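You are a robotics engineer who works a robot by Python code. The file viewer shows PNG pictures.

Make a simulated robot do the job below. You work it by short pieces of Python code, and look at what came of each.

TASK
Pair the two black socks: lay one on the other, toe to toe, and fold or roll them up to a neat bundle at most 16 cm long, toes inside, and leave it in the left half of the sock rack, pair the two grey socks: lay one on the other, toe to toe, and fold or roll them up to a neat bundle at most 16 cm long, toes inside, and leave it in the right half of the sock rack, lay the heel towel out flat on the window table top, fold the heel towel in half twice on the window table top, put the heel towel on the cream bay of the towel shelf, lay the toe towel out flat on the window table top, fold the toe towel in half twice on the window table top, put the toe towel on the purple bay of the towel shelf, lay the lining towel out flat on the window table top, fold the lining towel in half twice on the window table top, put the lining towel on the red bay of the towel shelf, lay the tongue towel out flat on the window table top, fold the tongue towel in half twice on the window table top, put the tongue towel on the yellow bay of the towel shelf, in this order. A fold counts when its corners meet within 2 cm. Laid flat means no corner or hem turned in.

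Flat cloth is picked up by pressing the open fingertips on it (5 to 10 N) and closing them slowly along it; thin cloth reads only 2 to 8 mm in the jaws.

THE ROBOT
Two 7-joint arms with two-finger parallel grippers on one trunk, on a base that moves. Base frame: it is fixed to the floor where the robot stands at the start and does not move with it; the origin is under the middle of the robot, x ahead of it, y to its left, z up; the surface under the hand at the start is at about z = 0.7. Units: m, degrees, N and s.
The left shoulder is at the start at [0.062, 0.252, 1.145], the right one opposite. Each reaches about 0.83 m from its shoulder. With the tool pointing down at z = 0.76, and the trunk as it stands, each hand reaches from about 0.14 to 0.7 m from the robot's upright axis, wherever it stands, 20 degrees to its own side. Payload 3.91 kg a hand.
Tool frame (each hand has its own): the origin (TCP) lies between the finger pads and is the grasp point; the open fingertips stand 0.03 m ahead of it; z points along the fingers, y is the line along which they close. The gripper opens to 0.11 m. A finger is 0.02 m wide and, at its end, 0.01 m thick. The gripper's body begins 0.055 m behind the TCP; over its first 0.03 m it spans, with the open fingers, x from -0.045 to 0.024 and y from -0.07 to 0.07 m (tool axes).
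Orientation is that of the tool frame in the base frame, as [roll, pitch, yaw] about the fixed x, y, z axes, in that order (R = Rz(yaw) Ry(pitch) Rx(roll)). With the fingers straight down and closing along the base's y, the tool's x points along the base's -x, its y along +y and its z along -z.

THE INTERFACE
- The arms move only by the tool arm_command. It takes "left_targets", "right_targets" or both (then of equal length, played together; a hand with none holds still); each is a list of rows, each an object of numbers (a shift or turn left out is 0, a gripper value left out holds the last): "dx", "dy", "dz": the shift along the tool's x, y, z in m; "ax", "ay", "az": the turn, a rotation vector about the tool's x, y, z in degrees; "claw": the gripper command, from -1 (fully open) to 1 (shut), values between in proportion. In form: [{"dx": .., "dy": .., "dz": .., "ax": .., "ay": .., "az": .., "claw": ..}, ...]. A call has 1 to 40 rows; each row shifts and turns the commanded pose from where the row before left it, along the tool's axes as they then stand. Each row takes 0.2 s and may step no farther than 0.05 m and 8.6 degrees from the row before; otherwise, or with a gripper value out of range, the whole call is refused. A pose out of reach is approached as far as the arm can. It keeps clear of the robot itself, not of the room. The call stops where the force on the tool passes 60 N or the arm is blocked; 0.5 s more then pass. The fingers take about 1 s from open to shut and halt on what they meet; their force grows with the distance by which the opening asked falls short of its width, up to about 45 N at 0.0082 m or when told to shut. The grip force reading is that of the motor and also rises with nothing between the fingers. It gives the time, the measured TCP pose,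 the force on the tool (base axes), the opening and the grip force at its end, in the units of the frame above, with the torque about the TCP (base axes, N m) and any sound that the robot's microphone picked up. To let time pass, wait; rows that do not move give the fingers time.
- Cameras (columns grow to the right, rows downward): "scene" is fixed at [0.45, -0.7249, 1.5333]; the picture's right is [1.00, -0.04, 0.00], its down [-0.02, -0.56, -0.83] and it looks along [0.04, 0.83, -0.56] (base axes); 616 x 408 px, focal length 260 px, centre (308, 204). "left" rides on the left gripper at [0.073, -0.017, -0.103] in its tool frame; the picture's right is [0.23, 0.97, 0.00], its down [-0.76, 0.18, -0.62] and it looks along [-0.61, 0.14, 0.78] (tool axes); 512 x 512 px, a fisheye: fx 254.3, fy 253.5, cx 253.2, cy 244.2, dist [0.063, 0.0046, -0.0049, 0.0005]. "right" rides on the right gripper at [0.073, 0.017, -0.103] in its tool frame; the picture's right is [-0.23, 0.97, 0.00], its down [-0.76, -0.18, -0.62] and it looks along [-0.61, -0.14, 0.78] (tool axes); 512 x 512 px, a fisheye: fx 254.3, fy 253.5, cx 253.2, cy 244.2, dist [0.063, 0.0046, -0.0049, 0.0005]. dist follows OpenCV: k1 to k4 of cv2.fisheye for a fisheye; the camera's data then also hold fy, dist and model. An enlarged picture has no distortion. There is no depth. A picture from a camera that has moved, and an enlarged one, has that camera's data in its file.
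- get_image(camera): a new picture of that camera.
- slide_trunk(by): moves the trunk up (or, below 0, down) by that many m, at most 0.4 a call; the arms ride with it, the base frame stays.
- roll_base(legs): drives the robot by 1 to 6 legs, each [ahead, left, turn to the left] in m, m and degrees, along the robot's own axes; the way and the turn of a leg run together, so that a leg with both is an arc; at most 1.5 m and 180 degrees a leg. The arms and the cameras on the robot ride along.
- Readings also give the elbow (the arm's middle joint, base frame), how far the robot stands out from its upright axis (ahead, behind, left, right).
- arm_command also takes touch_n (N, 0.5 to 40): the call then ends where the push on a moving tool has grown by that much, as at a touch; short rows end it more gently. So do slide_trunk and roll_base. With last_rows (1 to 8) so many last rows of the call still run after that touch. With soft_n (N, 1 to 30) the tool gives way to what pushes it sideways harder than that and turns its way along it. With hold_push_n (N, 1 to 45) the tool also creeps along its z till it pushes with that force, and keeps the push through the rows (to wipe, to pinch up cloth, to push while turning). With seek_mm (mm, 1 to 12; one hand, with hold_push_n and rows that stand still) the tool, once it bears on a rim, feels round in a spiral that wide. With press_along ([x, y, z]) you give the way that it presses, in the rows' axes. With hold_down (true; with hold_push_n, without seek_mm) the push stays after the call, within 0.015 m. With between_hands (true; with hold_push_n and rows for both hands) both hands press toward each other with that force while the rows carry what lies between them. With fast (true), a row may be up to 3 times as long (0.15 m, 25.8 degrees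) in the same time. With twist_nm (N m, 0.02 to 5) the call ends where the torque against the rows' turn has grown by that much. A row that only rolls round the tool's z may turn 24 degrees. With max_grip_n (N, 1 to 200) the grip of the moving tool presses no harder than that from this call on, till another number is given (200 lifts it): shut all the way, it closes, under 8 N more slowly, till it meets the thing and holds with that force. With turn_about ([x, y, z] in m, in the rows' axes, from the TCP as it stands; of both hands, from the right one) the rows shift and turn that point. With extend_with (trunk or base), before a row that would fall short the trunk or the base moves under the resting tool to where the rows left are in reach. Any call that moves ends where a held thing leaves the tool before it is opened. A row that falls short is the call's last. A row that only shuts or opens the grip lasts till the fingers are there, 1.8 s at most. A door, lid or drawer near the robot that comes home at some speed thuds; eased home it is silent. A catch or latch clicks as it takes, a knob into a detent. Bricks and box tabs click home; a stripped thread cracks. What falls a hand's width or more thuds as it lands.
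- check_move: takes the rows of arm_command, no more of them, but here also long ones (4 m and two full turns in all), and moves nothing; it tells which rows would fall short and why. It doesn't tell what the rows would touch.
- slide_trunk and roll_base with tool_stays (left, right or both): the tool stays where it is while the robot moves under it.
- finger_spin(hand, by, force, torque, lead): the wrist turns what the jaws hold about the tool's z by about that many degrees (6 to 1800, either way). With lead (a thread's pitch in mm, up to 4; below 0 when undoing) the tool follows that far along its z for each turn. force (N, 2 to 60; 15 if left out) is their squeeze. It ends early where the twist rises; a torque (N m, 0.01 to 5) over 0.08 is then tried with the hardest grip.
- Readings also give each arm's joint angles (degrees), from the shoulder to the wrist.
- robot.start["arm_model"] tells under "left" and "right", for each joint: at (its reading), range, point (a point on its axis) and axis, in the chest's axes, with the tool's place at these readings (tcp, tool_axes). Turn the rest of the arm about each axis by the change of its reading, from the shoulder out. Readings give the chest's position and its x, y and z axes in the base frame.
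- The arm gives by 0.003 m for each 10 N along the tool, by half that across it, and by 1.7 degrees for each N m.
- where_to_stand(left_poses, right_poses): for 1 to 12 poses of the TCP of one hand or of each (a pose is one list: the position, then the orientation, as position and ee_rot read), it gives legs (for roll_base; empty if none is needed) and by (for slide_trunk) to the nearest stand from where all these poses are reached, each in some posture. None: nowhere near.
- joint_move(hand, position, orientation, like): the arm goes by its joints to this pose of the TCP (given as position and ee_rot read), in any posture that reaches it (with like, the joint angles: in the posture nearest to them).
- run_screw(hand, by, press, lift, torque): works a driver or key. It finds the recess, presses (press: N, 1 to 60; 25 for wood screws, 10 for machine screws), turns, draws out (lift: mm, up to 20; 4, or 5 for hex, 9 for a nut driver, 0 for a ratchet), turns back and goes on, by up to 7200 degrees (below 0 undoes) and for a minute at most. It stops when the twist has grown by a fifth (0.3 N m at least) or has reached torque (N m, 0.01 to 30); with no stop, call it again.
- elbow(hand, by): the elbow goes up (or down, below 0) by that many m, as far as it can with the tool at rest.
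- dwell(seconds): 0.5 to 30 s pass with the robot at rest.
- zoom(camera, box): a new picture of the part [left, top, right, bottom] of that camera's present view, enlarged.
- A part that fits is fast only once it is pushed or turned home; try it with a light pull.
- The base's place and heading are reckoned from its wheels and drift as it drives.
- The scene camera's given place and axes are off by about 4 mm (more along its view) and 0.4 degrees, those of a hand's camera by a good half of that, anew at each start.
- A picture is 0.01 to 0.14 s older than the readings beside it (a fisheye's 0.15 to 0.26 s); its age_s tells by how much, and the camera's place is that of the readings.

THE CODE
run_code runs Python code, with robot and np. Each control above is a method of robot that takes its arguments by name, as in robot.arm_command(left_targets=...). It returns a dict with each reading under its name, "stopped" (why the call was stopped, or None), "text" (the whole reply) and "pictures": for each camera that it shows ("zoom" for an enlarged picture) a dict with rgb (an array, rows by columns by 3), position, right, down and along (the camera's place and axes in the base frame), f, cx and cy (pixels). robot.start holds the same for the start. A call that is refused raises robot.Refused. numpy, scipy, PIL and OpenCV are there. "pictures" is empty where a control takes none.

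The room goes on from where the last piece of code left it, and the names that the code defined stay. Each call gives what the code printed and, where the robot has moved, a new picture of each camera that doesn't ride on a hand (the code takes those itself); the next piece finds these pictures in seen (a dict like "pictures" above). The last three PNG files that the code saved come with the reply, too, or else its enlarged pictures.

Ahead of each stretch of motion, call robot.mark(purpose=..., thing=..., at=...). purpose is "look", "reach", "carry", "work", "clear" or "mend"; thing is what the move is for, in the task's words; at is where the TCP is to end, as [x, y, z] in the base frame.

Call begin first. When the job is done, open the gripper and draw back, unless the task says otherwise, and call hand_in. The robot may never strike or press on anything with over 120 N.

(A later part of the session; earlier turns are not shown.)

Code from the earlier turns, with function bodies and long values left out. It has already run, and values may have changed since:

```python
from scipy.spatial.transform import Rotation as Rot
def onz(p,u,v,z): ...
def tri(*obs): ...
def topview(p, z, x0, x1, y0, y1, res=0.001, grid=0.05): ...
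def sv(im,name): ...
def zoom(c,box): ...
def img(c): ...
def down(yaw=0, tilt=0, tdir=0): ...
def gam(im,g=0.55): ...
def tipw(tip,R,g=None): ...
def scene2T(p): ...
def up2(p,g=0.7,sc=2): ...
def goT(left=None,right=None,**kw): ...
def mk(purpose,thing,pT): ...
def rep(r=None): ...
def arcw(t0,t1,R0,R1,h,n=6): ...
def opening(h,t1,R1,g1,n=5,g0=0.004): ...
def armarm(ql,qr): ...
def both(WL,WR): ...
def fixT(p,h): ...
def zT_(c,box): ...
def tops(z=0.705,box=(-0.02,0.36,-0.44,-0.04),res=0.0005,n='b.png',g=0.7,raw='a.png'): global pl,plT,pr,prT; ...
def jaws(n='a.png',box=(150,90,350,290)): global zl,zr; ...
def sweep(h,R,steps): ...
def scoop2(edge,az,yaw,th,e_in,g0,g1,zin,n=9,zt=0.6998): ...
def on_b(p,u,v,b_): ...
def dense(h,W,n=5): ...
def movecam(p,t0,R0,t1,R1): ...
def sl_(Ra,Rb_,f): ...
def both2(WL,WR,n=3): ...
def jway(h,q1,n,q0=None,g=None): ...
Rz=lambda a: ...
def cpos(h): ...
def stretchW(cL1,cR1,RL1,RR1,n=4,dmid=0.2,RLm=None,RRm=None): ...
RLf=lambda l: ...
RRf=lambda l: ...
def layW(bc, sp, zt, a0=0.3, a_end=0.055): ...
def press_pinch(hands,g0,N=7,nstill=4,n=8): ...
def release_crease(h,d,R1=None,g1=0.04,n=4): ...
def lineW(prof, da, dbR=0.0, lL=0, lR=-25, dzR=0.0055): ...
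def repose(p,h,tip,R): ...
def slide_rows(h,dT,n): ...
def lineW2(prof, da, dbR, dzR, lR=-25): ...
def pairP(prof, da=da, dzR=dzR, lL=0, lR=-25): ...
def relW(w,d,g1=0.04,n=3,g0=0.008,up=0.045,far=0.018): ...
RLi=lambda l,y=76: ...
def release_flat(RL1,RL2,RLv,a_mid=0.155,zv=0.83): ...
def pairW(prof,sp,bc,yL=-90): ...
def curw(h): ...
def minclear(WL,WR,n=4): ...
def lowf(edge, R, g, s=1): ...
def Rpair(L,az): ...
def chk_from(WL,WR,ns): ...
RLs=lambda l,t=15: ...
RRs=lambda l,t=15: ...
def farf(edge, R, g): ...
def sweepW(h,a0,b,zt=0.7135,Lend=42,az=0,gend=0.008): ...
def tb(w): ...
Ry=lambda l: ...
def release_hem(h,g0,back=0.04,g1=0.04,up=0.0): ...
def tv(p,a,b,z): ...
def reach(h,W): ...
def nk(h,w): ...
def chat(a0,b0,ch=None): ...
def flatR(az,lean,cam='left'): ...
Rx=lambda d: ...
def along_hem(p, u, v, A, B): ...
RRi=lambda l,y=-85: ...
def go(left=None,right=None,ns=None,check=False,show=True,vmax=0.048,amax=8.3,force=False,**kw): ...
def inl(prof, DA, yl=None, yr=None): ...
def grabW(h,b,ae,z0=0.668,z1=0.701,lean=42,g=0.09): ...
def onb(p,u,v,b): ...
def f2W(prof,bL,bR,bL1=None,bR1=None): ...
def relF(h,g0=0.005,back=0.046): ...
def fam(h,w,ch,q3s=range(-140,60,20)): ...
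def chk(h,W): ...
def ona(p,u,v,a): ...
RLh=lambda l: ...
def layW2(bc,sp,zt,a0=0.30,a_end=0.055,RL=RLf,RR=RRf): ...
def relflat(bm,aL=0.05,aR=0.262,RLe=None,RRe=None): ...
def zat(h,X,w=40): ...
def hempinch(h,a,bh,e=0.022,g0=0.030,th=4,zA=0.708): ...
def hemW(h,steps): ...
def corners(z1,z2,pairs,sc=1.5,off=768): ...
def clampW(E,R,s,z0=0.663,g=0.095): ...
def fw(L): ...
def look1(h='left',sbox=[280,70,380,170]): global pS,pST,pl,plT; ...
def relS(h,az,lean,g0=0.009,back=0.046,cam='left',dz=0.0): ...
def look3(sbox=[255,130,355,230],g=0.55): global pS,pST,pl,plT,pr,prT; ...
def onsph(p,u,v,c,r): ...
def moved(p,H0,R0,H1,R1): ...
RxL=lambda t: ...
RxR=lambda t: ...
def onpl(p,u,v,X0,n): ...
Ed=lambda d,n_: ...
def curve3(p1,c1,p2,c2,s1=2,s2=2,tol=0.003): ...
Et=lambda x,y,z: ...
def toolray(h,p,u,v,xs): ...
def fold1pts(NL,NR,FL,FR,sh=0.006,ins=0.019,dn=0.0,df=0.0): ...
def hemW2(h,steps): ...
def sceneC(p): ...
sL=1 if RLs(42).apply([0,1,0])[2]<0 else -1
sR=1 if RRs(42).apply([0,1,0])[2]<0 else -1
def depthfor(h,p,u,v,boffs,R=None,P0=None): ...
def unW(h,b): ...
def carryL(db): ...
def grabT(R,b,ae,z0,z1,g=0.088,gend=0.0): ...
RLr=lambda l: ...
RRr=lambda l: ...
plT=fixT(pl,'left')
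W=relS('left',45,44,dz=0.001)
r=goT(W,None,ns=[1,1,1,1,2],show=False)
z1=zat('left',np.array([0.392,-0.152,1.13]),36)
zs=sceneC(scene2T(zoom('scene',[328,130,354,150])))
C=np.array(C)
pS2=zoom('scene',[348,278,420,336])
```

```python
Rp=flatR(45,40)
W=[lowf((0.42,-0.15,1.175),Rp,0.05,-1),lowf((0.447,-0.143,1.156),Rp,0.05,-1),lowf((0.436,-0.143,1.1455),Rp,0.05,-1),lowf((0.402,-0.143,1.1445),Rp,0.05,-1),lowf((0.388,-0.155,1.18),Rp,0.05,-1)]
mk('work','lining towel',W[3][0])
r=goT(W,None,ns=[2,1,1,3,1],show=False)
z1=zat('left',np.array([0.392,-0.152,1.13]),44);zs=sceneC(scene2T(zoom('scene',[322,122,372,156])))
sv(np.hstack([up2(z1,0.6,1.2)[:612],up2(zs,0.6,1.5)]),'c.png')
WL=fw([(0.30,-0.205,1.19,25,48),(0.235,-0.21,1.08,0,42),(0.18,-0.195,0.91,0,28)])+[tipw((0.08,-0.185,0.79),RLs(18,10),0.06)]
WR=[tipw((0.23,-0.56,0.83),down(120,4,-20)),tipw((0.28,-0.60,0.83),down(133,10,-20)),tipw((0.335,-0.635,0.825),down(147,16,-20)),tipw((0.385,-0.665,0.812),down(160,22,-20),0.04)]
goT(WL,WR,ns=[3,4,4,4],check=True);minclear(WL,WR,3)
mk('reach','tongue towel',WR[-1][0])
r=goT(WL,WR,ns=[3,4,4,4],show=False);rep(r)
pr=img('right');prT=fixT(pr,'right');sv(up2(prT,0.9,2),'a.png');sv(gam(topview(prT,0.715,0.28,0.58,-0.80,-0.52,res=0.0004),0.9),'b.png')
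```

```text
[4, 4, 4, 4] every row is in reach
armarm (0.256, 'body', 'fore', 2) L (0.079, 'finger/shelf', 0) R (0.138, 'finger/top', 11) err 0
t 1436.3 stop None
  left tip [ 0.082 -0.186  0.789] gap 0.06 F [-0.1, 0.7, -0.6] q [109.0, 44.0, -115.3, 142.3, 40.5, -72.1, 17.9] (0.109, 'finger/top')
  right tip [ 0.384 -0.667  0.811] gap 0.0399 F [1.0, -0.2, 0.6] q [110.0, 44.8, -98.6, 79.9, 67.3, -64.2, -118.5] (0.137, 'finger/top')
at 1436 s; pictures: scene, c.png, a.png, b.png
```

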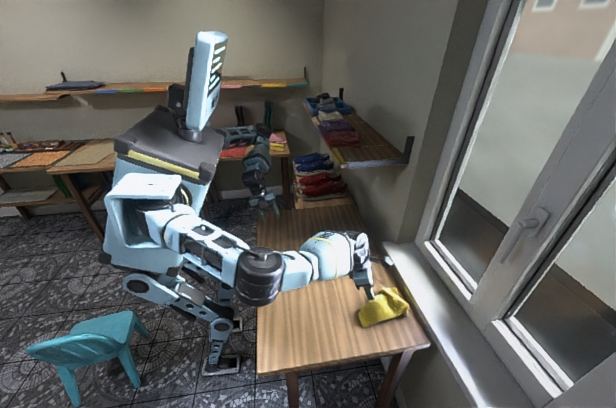

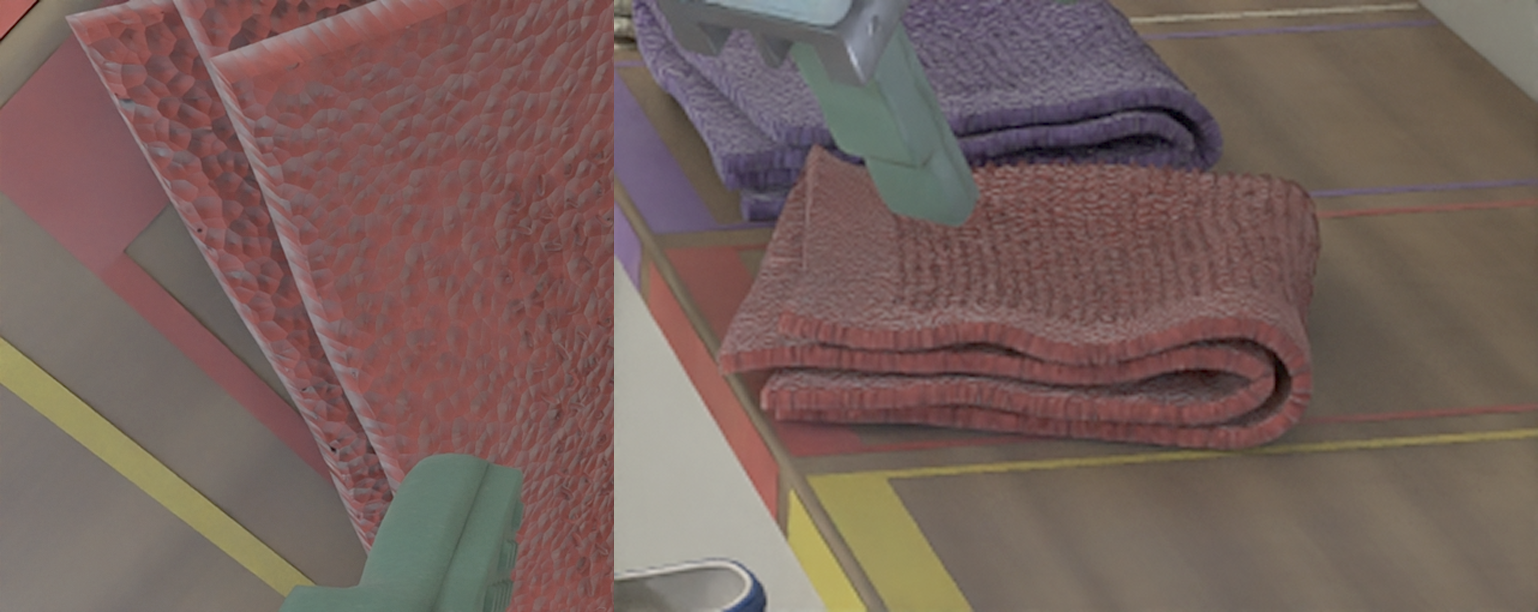

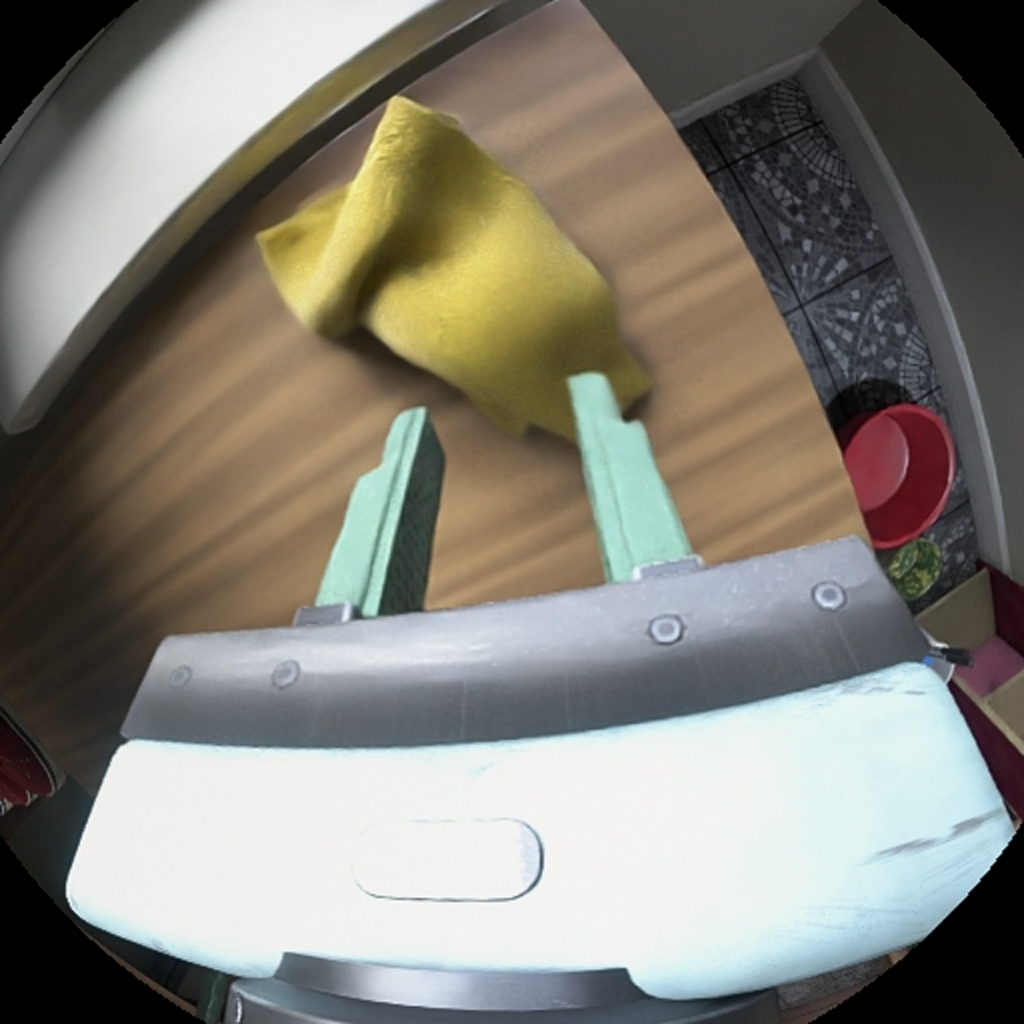

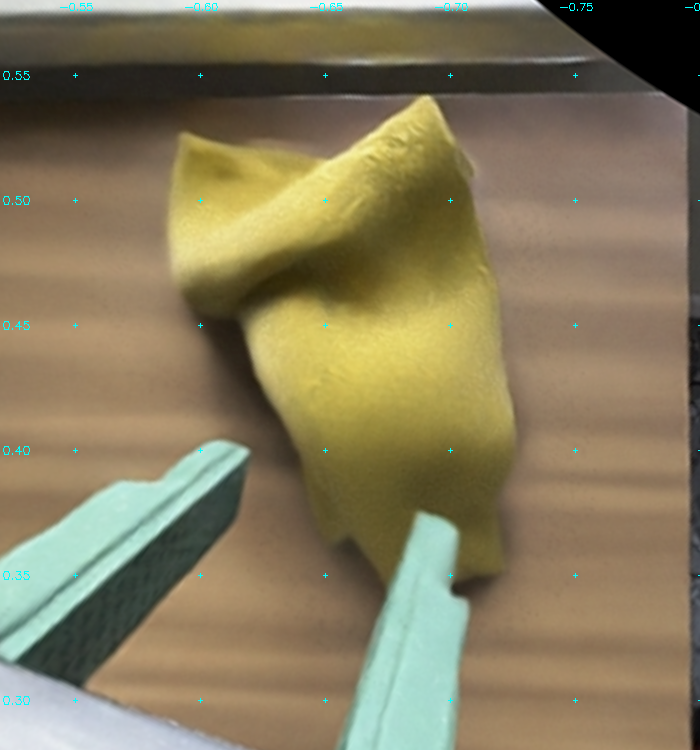

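```python
zs=sceneC(scene2T(zoom('scene',[312,112,384,168])));sv(up2(zs,0.6,2),'a.png')
sv(gam(topview(zs,1.122,0.32,0.60,-0.24,0.04,res=0.0004),0.6),'b.png')
print(onz(z1,78/1.2,20/1.2,1.128),onz(z1,220/1.2,70/1.2,1.142))
```

```text
[ 0.35055535 -0.14823779  1.128     ] [ 0.35587819 -0.14277836  1.142     ]
at 1436 s; pictures: a.png, b.png
```

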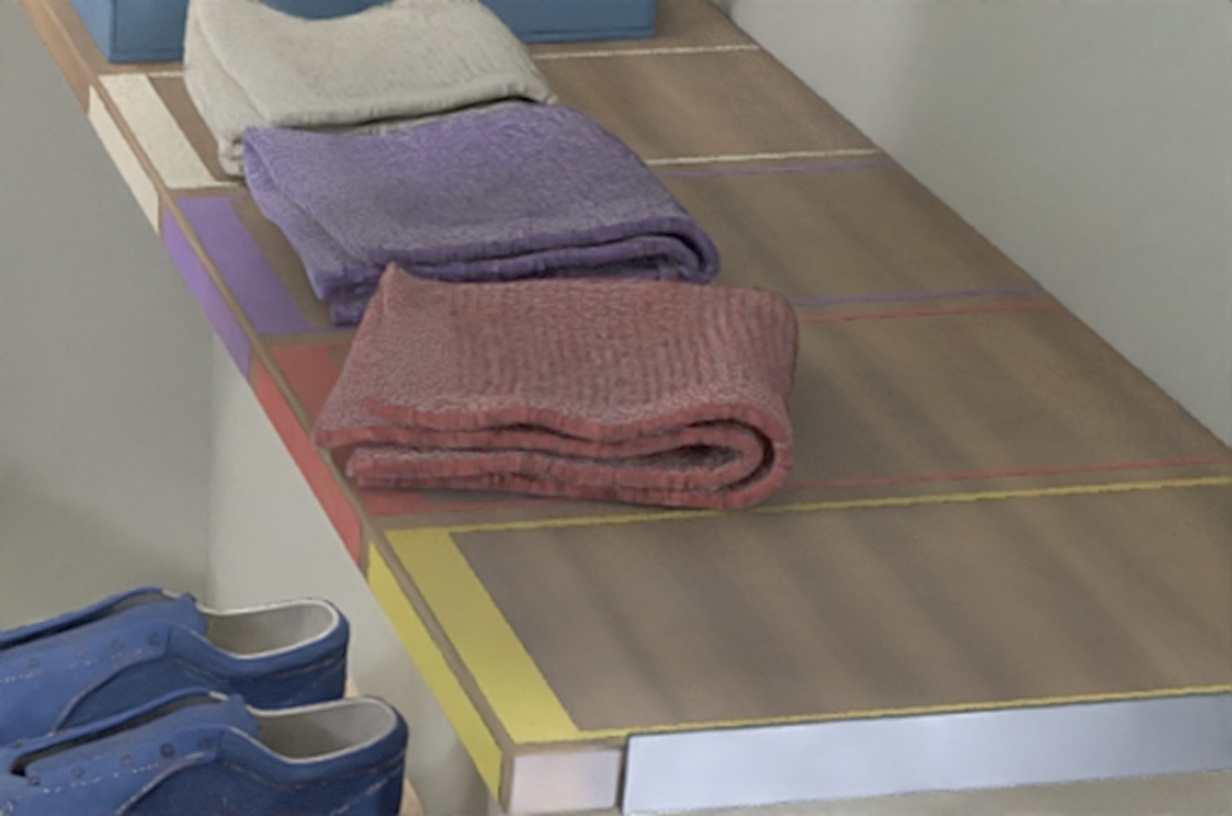

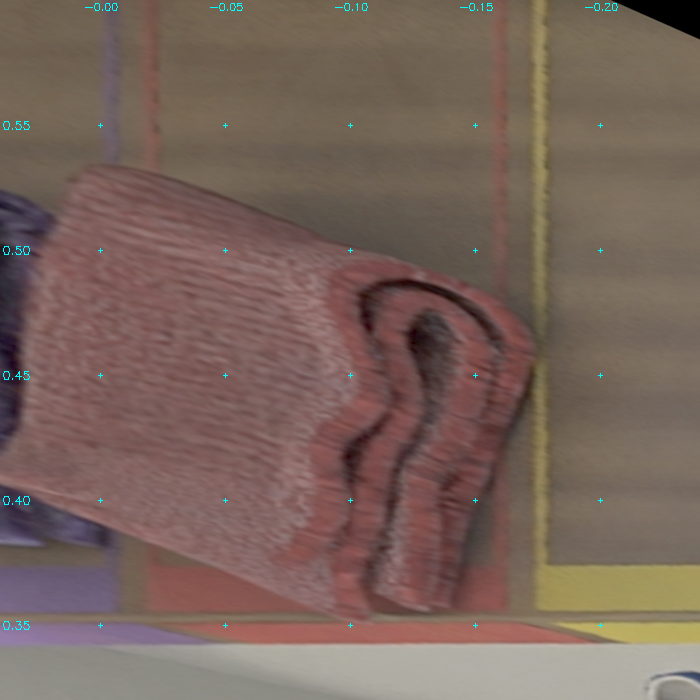

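```python
W=fw([(0.18,-0.195,0.91,0,28),(0.235,-0.21,1.08,0,42),(0.30,-0.2,1.195,25,46)])+[lowf((0.392,-0.148,1.178),Rp,0.05,-1),lowf((0.402,-0.143,1.1445),Rp,0.05,-1),lowf((0.437,-0.138,1.145),Rp,0.05,-1),lowf((0.425,-0.148,1.182),Rp,0.05,-1)]
mk('mend','lining towel',W[-2][0])
r=goT(W,None,ns=[4,4,4,3,2,4,1],show=False);rep(r)
pl=img('left');plT=fixT(pl,'left');sv(gam(topview(plT,1.125,0.33,0.58,-0.22,0.04,res=0.0004),0.6),'c.png')
zs=sceneC(scene2T(zoom('scene',[312,112,384,168])));sv(up2(zs,0.6,2),'a.png')
sv(gam(topview(zs,1.122,0.32,0.60,-0.24,0.04,res=0.0004),0.6),'b.png')
```

```text
t 1441.5 stop None
  left tip [ 0.438 -0.128  1.199] gap 0.0499 F [0.2, 0.2, -0.9] q [145.1, 7.9, -99.8, 48.5, 74.3, -98.8, -11.3] (0.085, 'finger/shelf')
  right tip [ 0.386 -0.666  0.811] gap 0.0399 F [-0.5, 0.4, 0.1] q [109.9, 44.7, -98.6, 79.7, 67.3, -64.1, -118.4] (0.136, 'finger/top')
at 1442 s; pictures: scene, c.png, a.png, b.png
```

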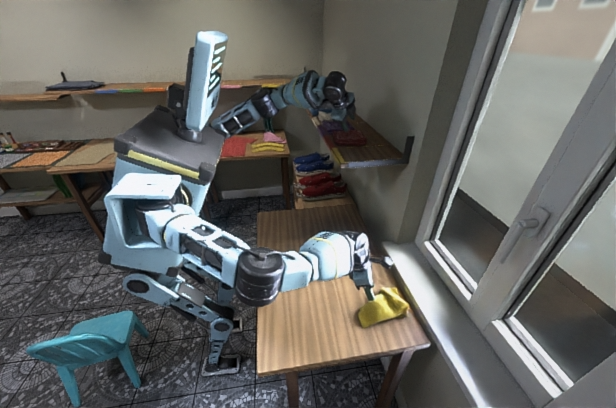

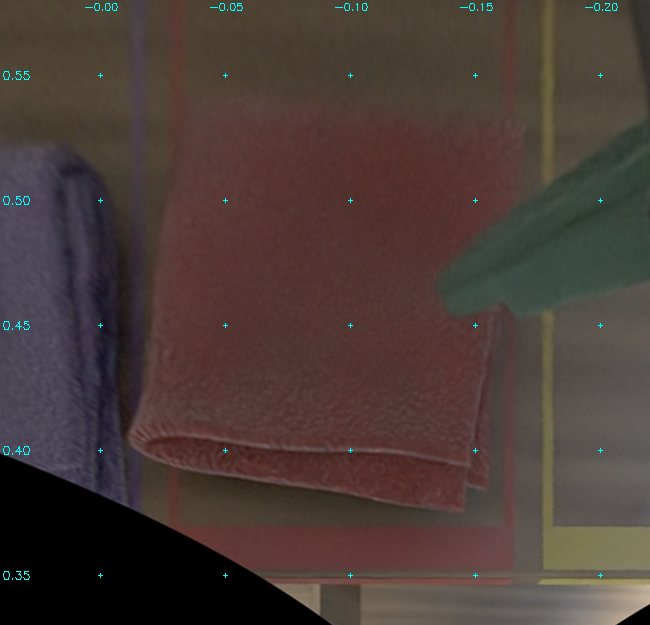

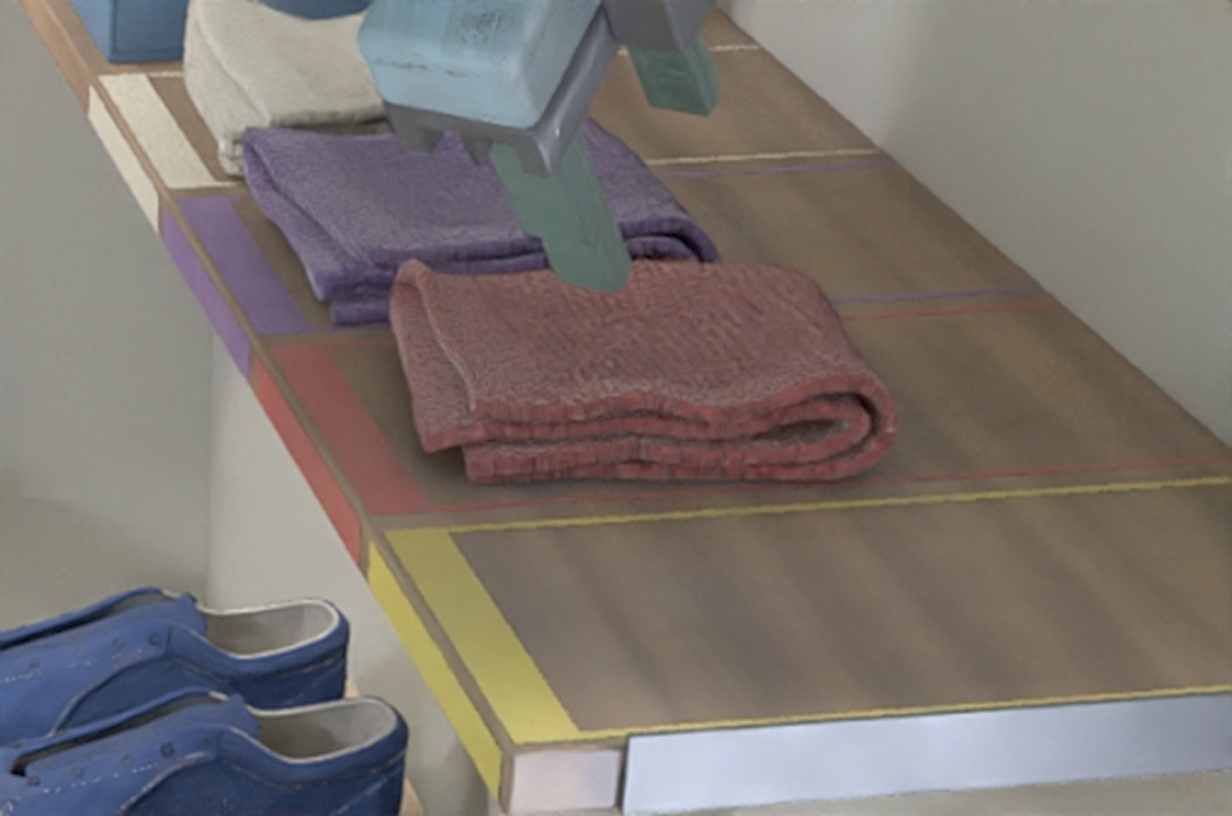

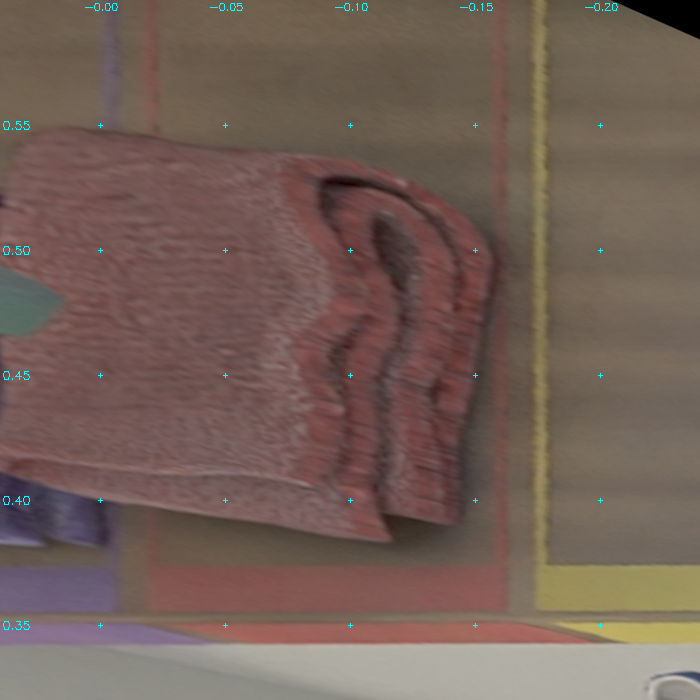

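```python
WL=fw([(0.37,-0.165,1.205,38,43),(0.30,-0.205,1.19,25,46),(0.235,-0.21,1.08,0,42),(0.18,-0.195,0.91,0,28)])+[tipw((0.08,-0.175,0.79),RLs(18,10),0.06)]
R0=down(160,22,-20)
c=curw('right');WR=[c,c,c,tipw((0.405,-0.667,0.795),R0,0.018),tipw((0.425,-0.665,0.772),R0,0.018)]
mk('reach','tongue towel',(0.43,-0.664,0.75))
r=goT(WL,WR,ns=[2,2,4,4,4],show=False)
r=goT(None,[tipw((0.440,-0.668,0.712),R0)],ns=[6],show=False,touch_n=2.5);rep(r)
pr=img('right');prT=fixT(pr,'right');sv(up2(prT,0.9,2),'a.png');pS=zoom('scene',[345,275,425,338]);pST=sceneC(scene2T(pS));sv(up2(pS,0.9,1.5),'b.png')
```

```text
t 1448.1 stop stopped in row 6 (right hand): the force on the tool changed by as much as was asked; the commanded pose now lies on the row's line, as far along as the tool got
  left tip [ 0.08  -0.179  0.791] gap 0.06 F [0.6, -0.3, 0.0] q [110.3, 45.5, -117.1, 143.4, 39.3, -71.1, 18.4] (0.11, 'finger/top')
  right tip [ 0.436 -0.666  0.73 ] gap 0.0179 F [0.2, -0.3, 1.6] q [101.3, 31.2, -97.7, 52.9, 70.4, -53.6, -128.9] (0.055, 'finger/top')
at 1448 s; pictures: scene, a.png, b.png
```

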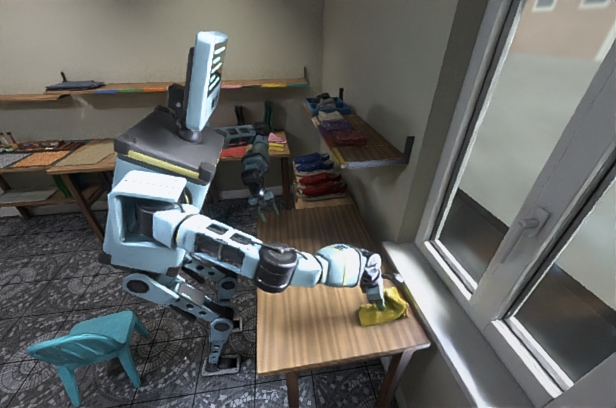

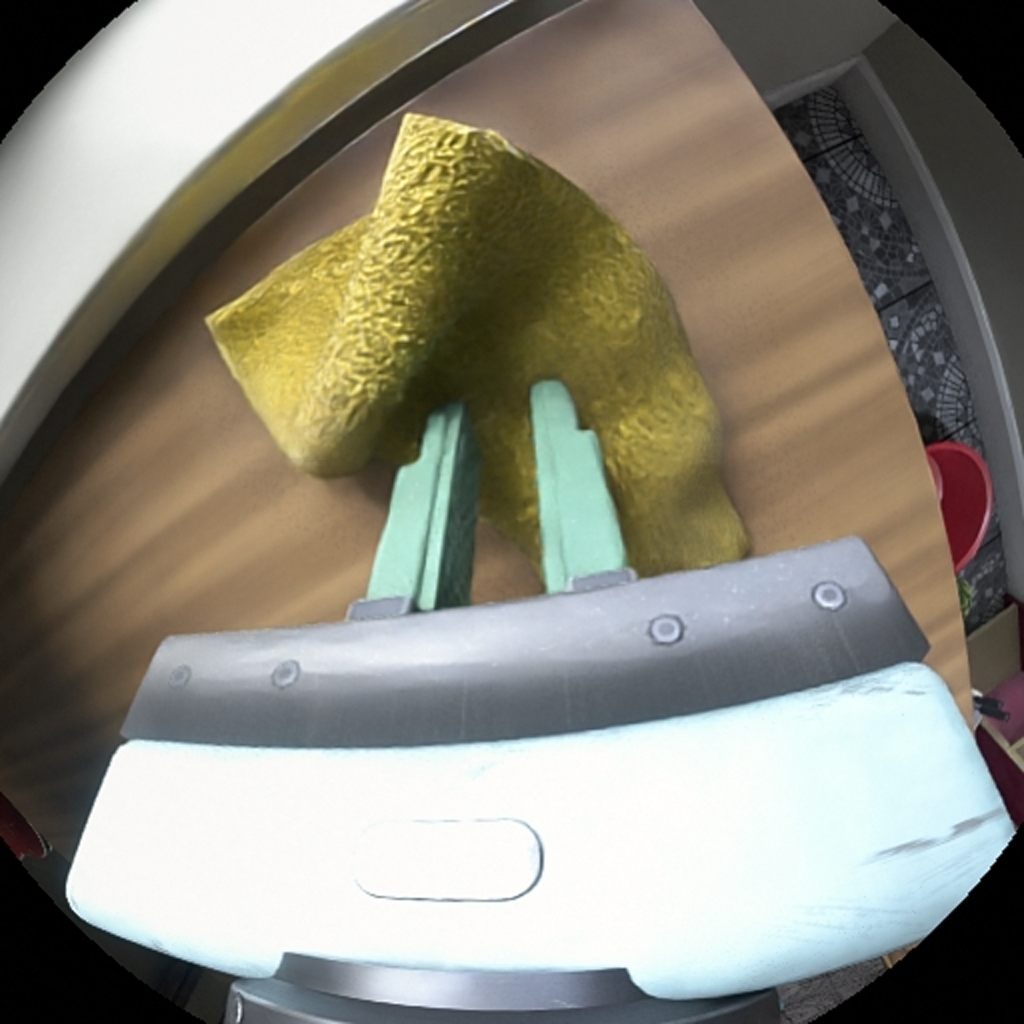

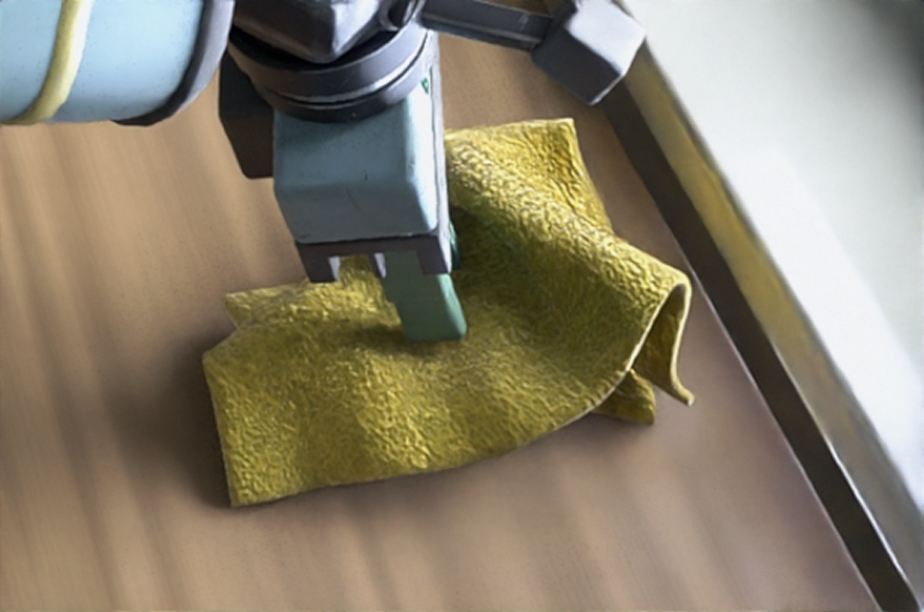

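```python
W=[tipw((0.434,-0.665,0.7272),down(160,22,-20)),tipw((0.35,-0.605,0.7255),down(142,14,-38)),tipw((0.24,-0.50,0.724),down(113,5,-67)),tipw((0.14,-0.39,0.723),down(82)),tipw((0.082,-0.338,0.723),down(64))]
mk('carry','tongue towel',W[-1][0])
goT(None,W,ns=[1,4,5,5,3],check=True);minclear(None,W,2)
r=goT(None,W,ns=[1,4,5,5,3],show=False);rep(r)
tops(0.708,(-0.06,0.22,-0.50,-0.18),0.0005,g=0.9)
```

```text
[1, 4, 5, 5, 3] every row is in reach
armarm (0.083, 'body', 'body', 9) L (0.11, 'finger/top', 0) R (0.052, 'finger/top', 4) err 0
t 1452.1 stop None
  left tip [ 0.08  -0.179  0.791] gap 0.06 F [-0.4, 0.3, -0.3] q [110.3, 45.5, -117.1, 143.4, 39.3, -71.1, 18.4] (0.111, 'finger/top')
  right tip [ 0.082 -0.338  0.721] gap 0.0179 F [0.9, -0.7, 3.5] q [85.1, 17.8, -91.9, 111.1, 57.0, -90.8, 28.8] (0.05, 'finger/top')
at 1452 s; pictures: scene, b.png, a.png
```

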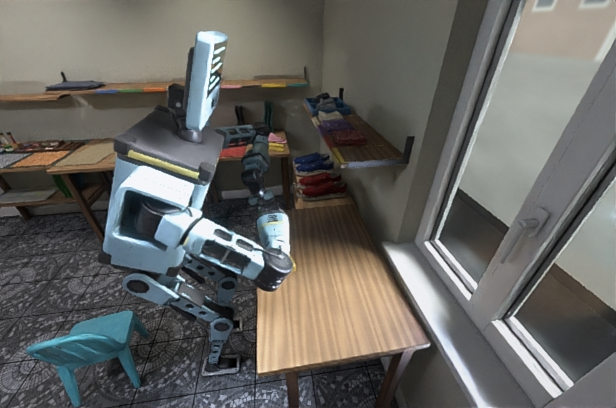

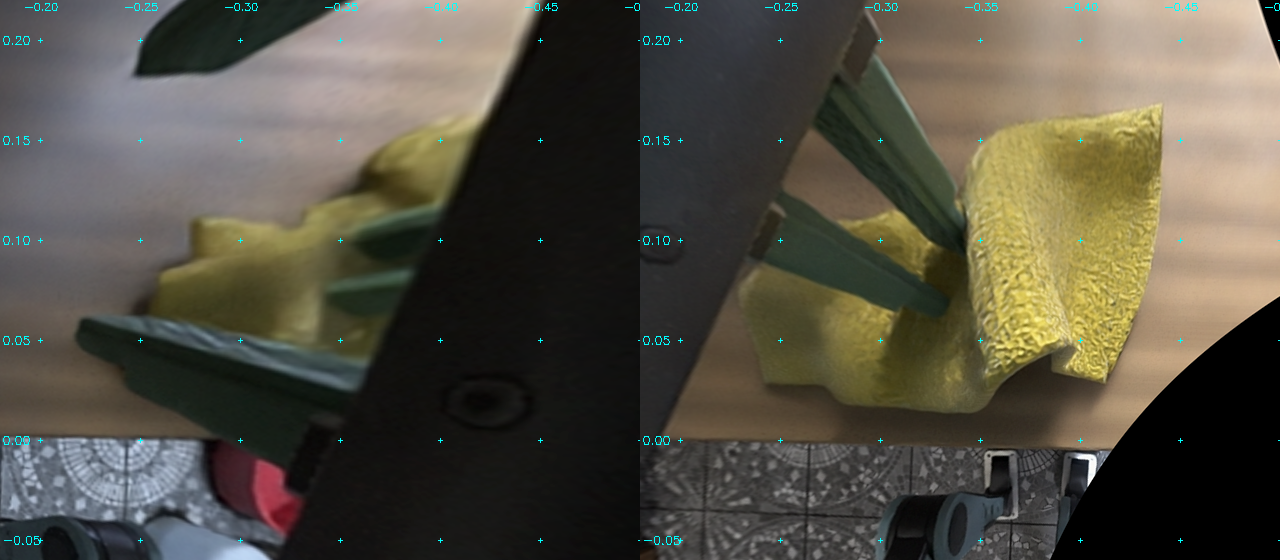

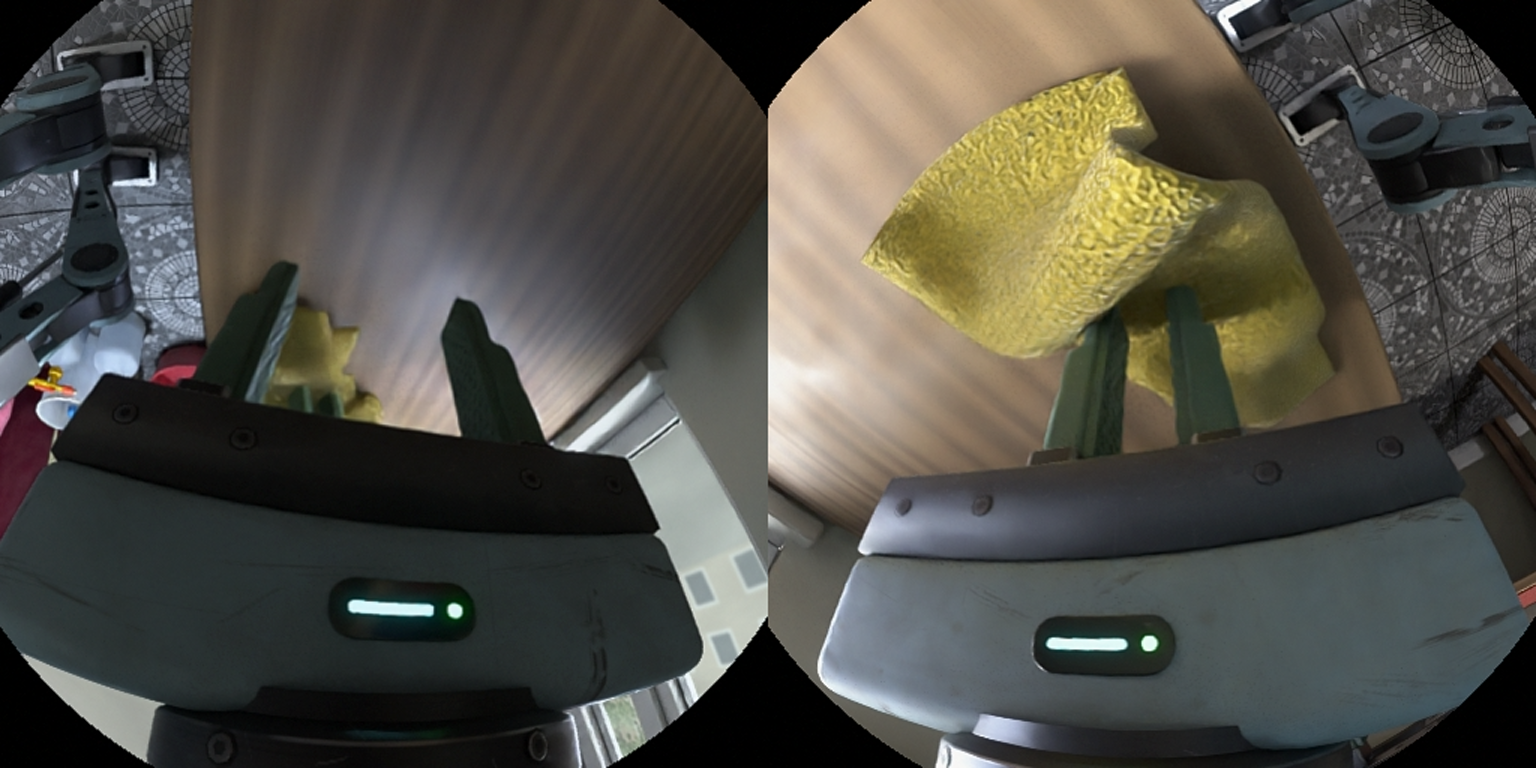

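```python
W=[tipw((0.030,-0.340,0.722),down(62))]
mk('carry','tongue towel',W[0][0])
r=goT(None,W,ns=[4],show=False)
W=[tipw((0.028,-0.336,0.775),down(62),0.02),tipw((-0.005,-0.365,0.778),RRs(4,-8)*Rot.from_euler('z',14,degrees=True),0.04),tipw((-0.03,-0.405,0.748),RRs(16,-10)*Rot.from_euler('z',5,degrees=True),0.06),lowf((-0.072,-0.425,0.70),RRs(28,-8),0.088,sR)]
WL=[tipw((0.072,-0.182,0.78),RLs(17,6)),tipw((0.04,-0.205,0.772),RLs(18,2),0.07),tipw((0.005,-0.232,0.755),RLs(22,0),0.08),lowf((-0.056,-0.255,0.712),RLs(30,0),0.088,sL)]
goT(WL,W,ns=[2,2,2,2],check=True);minclear(WL,W,3)
pr=img('right');prT0=fixT(pr,'right');sv(up2(prT0,0.9,2),'a.png');sv(gam(topview(prT0,0.706,-0.08,0.16,-0.50,-0.18,res=0.0004),0.9),'b.png')
```

```text
[2, 2, 2, 2] every row is in reach
armarm (0.035, 'fore', 'fore', 7) L (0.07, 'finger/top', 11) R (0.062, 'finger/top', 11) err 0
at 1453 s; pictures: scene, a.png, b.png
```

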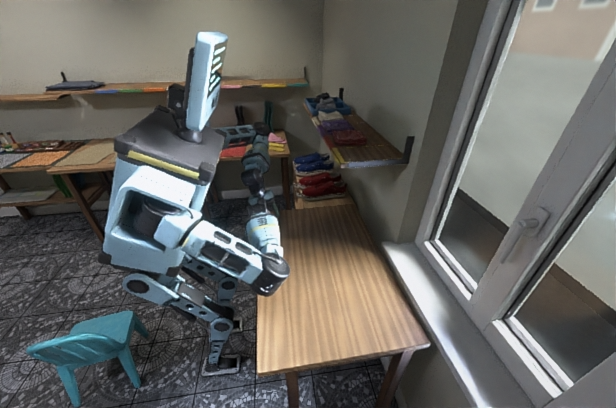

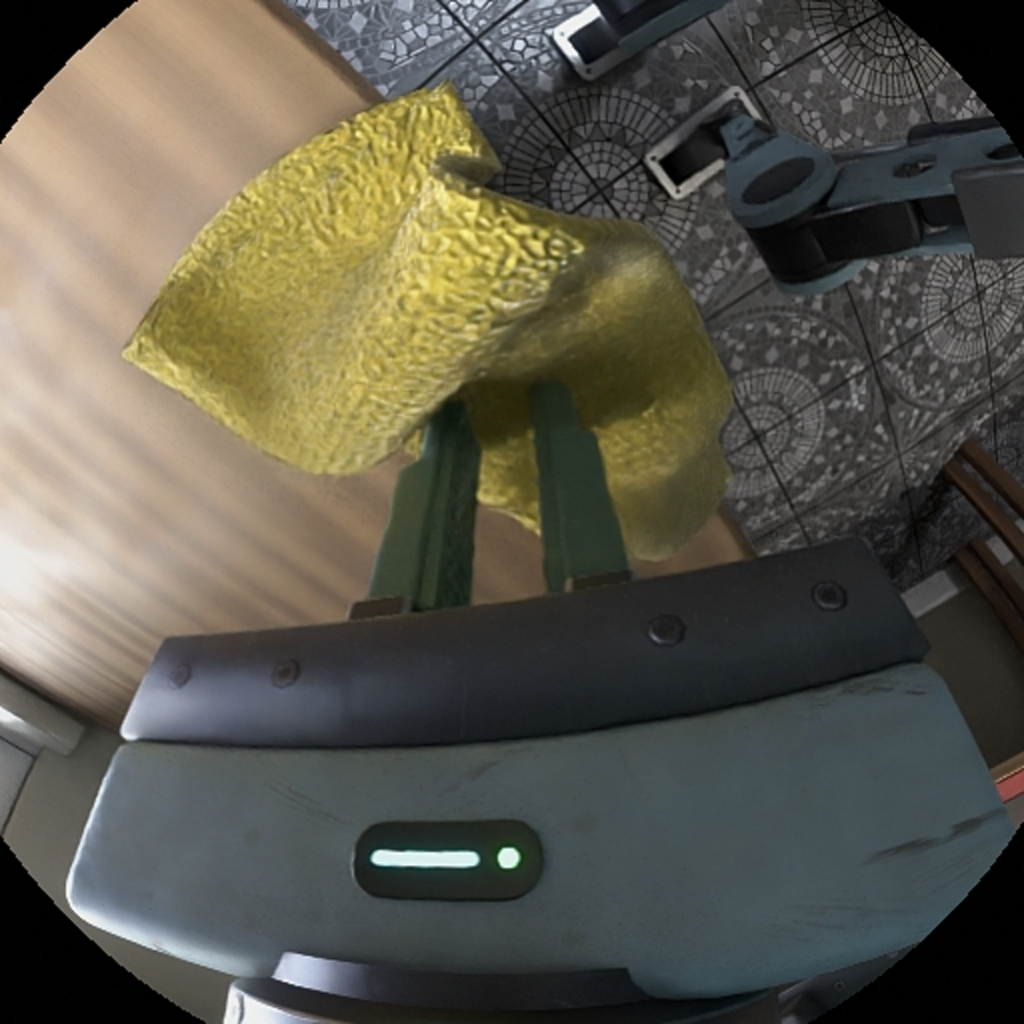

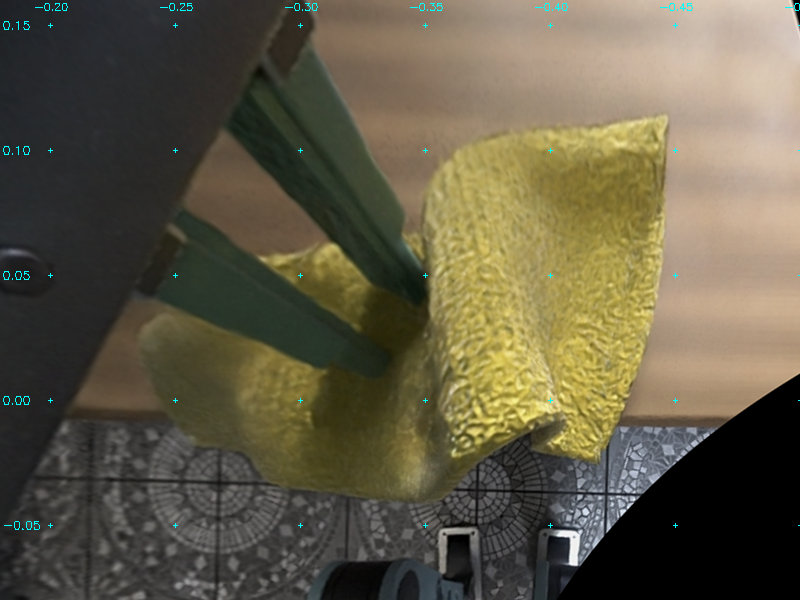

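```python
W=[tipw((0.028,-0.334,0.775),down(62),0.02),tipw((-0.012,-0.36,0.782),RRs(3,-8)*Rot.from_euler('z',14,degrees=True),0.03),tipw((-0.04,-0.41,0.75),RRs(14,-10)*Rot.from_euler('z',5,degrees=True),0.05),lowf((-0.068,-0.428,0.695),RRs(28,-8),0.08,sR)]
goT(WL,W,ns=[2,2,2,2],check=True)
mk('reach','tongue towel',W[-1][0])
r=goT(WL,W,ns=[2,2,2,2],show=False);rep(r)
tops(0.706,(-0.08,0.16,-0.50,-0.18),0.0005,g=0.9,raw='c.png')
z1=zat('left',np.array([-0.012,-0.27,0.70]),70);z2=zat('right',np.array([-0.012,-0.405,0.71]),70)
sv(np.hstack([up2(z1,0.8,1.5),up2(z2,0.8,1.5)]),'a.png')
```

```text
[2, 2, 2, 2] every row is in reach
t 1455.5 stop None
  left tip [-0.019 -0.255  0.732] gap 0.0876 F [-0.1, 0.0, 0.7] q [90.1, 8.4, -125.8, 137.4, 23.1, -109.5, 47.4] (0.07, 'finger/top')
  right tip [-0.031 -0.427  0.711] gap 0.08 F [0.1, -0.1, -0.2] q [94.9, 6.3, -134.9, 136.7, 29.9, -106.4, 55.6] (0.052, 'finger/top')
at 1455 s; pictures: scene, b.png, c.png, a.png
```

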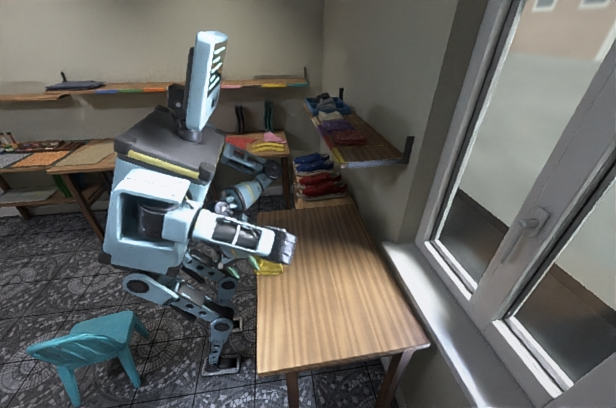

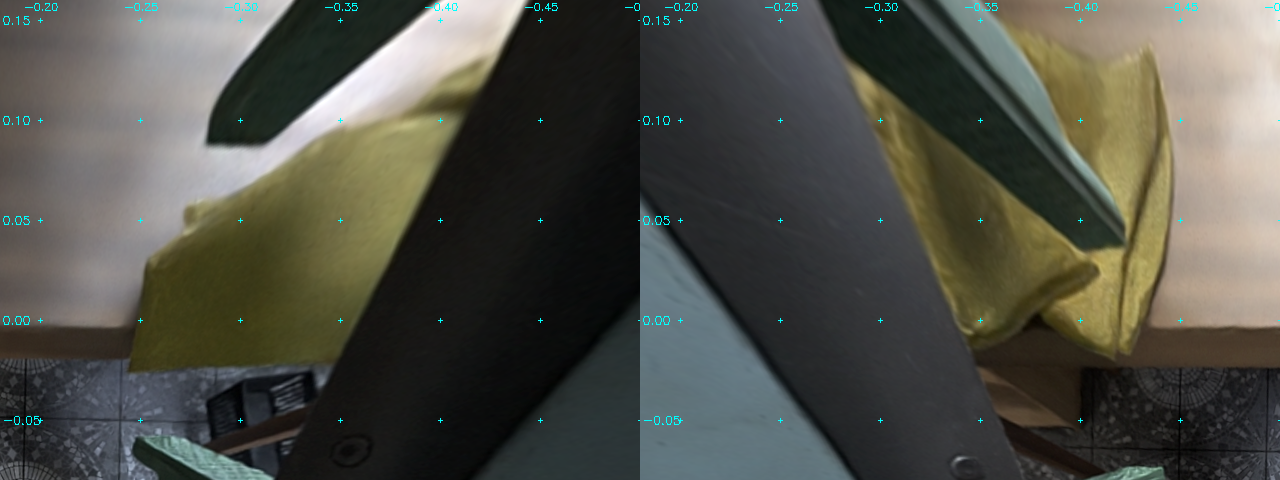

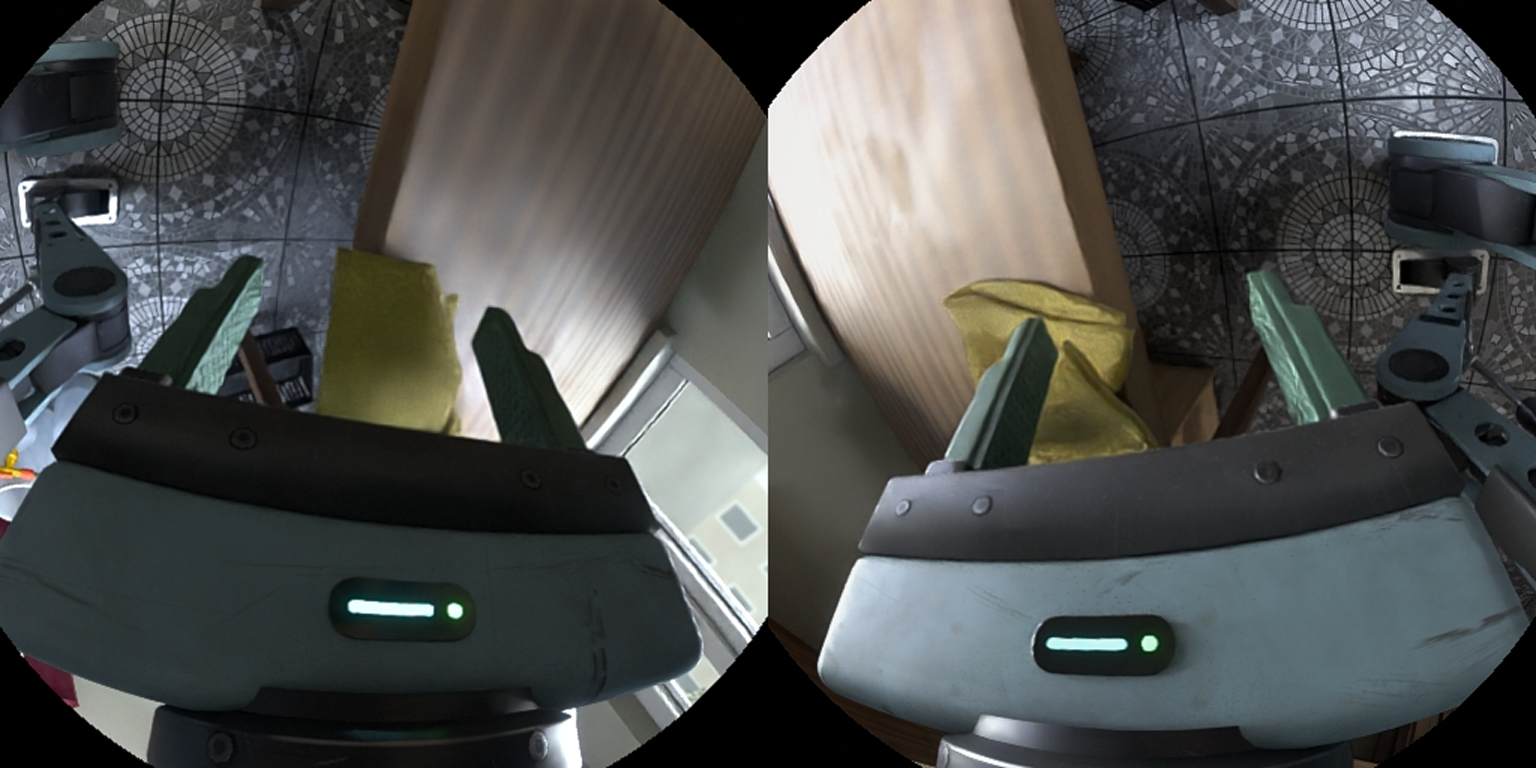

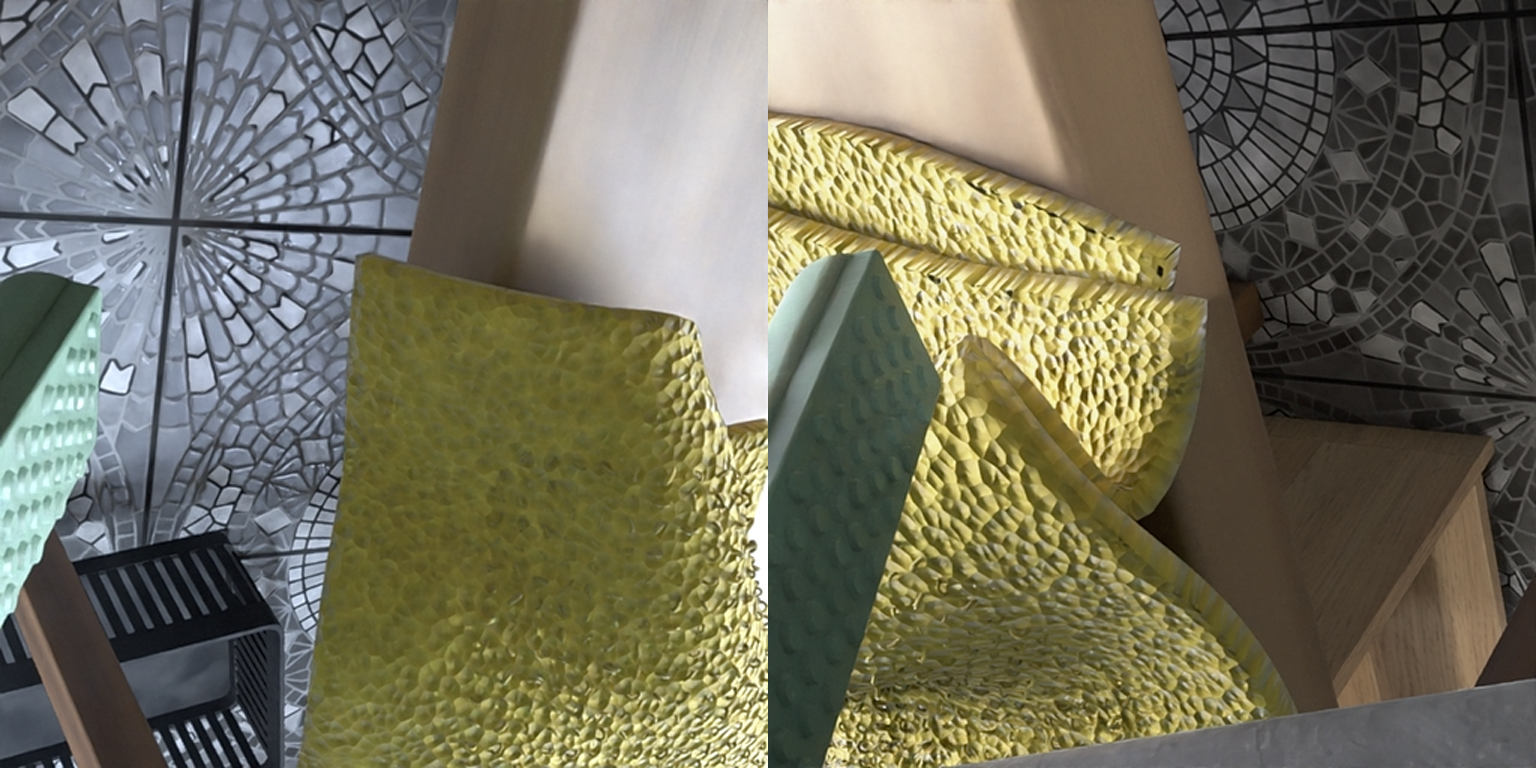

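```python
zs=sceneC(scene2T(zoom('scene',[244,254,284,284])));sv(up2(zs,0.8,2),'a.png')
z2=zat('right',np.array([-0.012,-0.415,0.708]),36);sv(up2(z2,0.9,2),'b.png');print(z2['position'],z1['position'])
print('Ca',[onz(z1,358/1.5,256/1.5,z).round(3) for z in(0.69,0.696,0.702)],'edge',onz(z1,540/1.5,150/1.5,0.7005).round(3))
```

```text
[-0.11412794 -0.48375176  0.82549434] [-0.0994921  -0.18319403  0.84099061]
Ca [array([-0.017, -0.251,  0.69 ]), array([-0.021, -0.248,  0.696]), array([-0.024, -0.246,  0.702])] edge [ 0.001 -0.232  0.7  ]
at 1455 s; pictures: a.png, b.png
```

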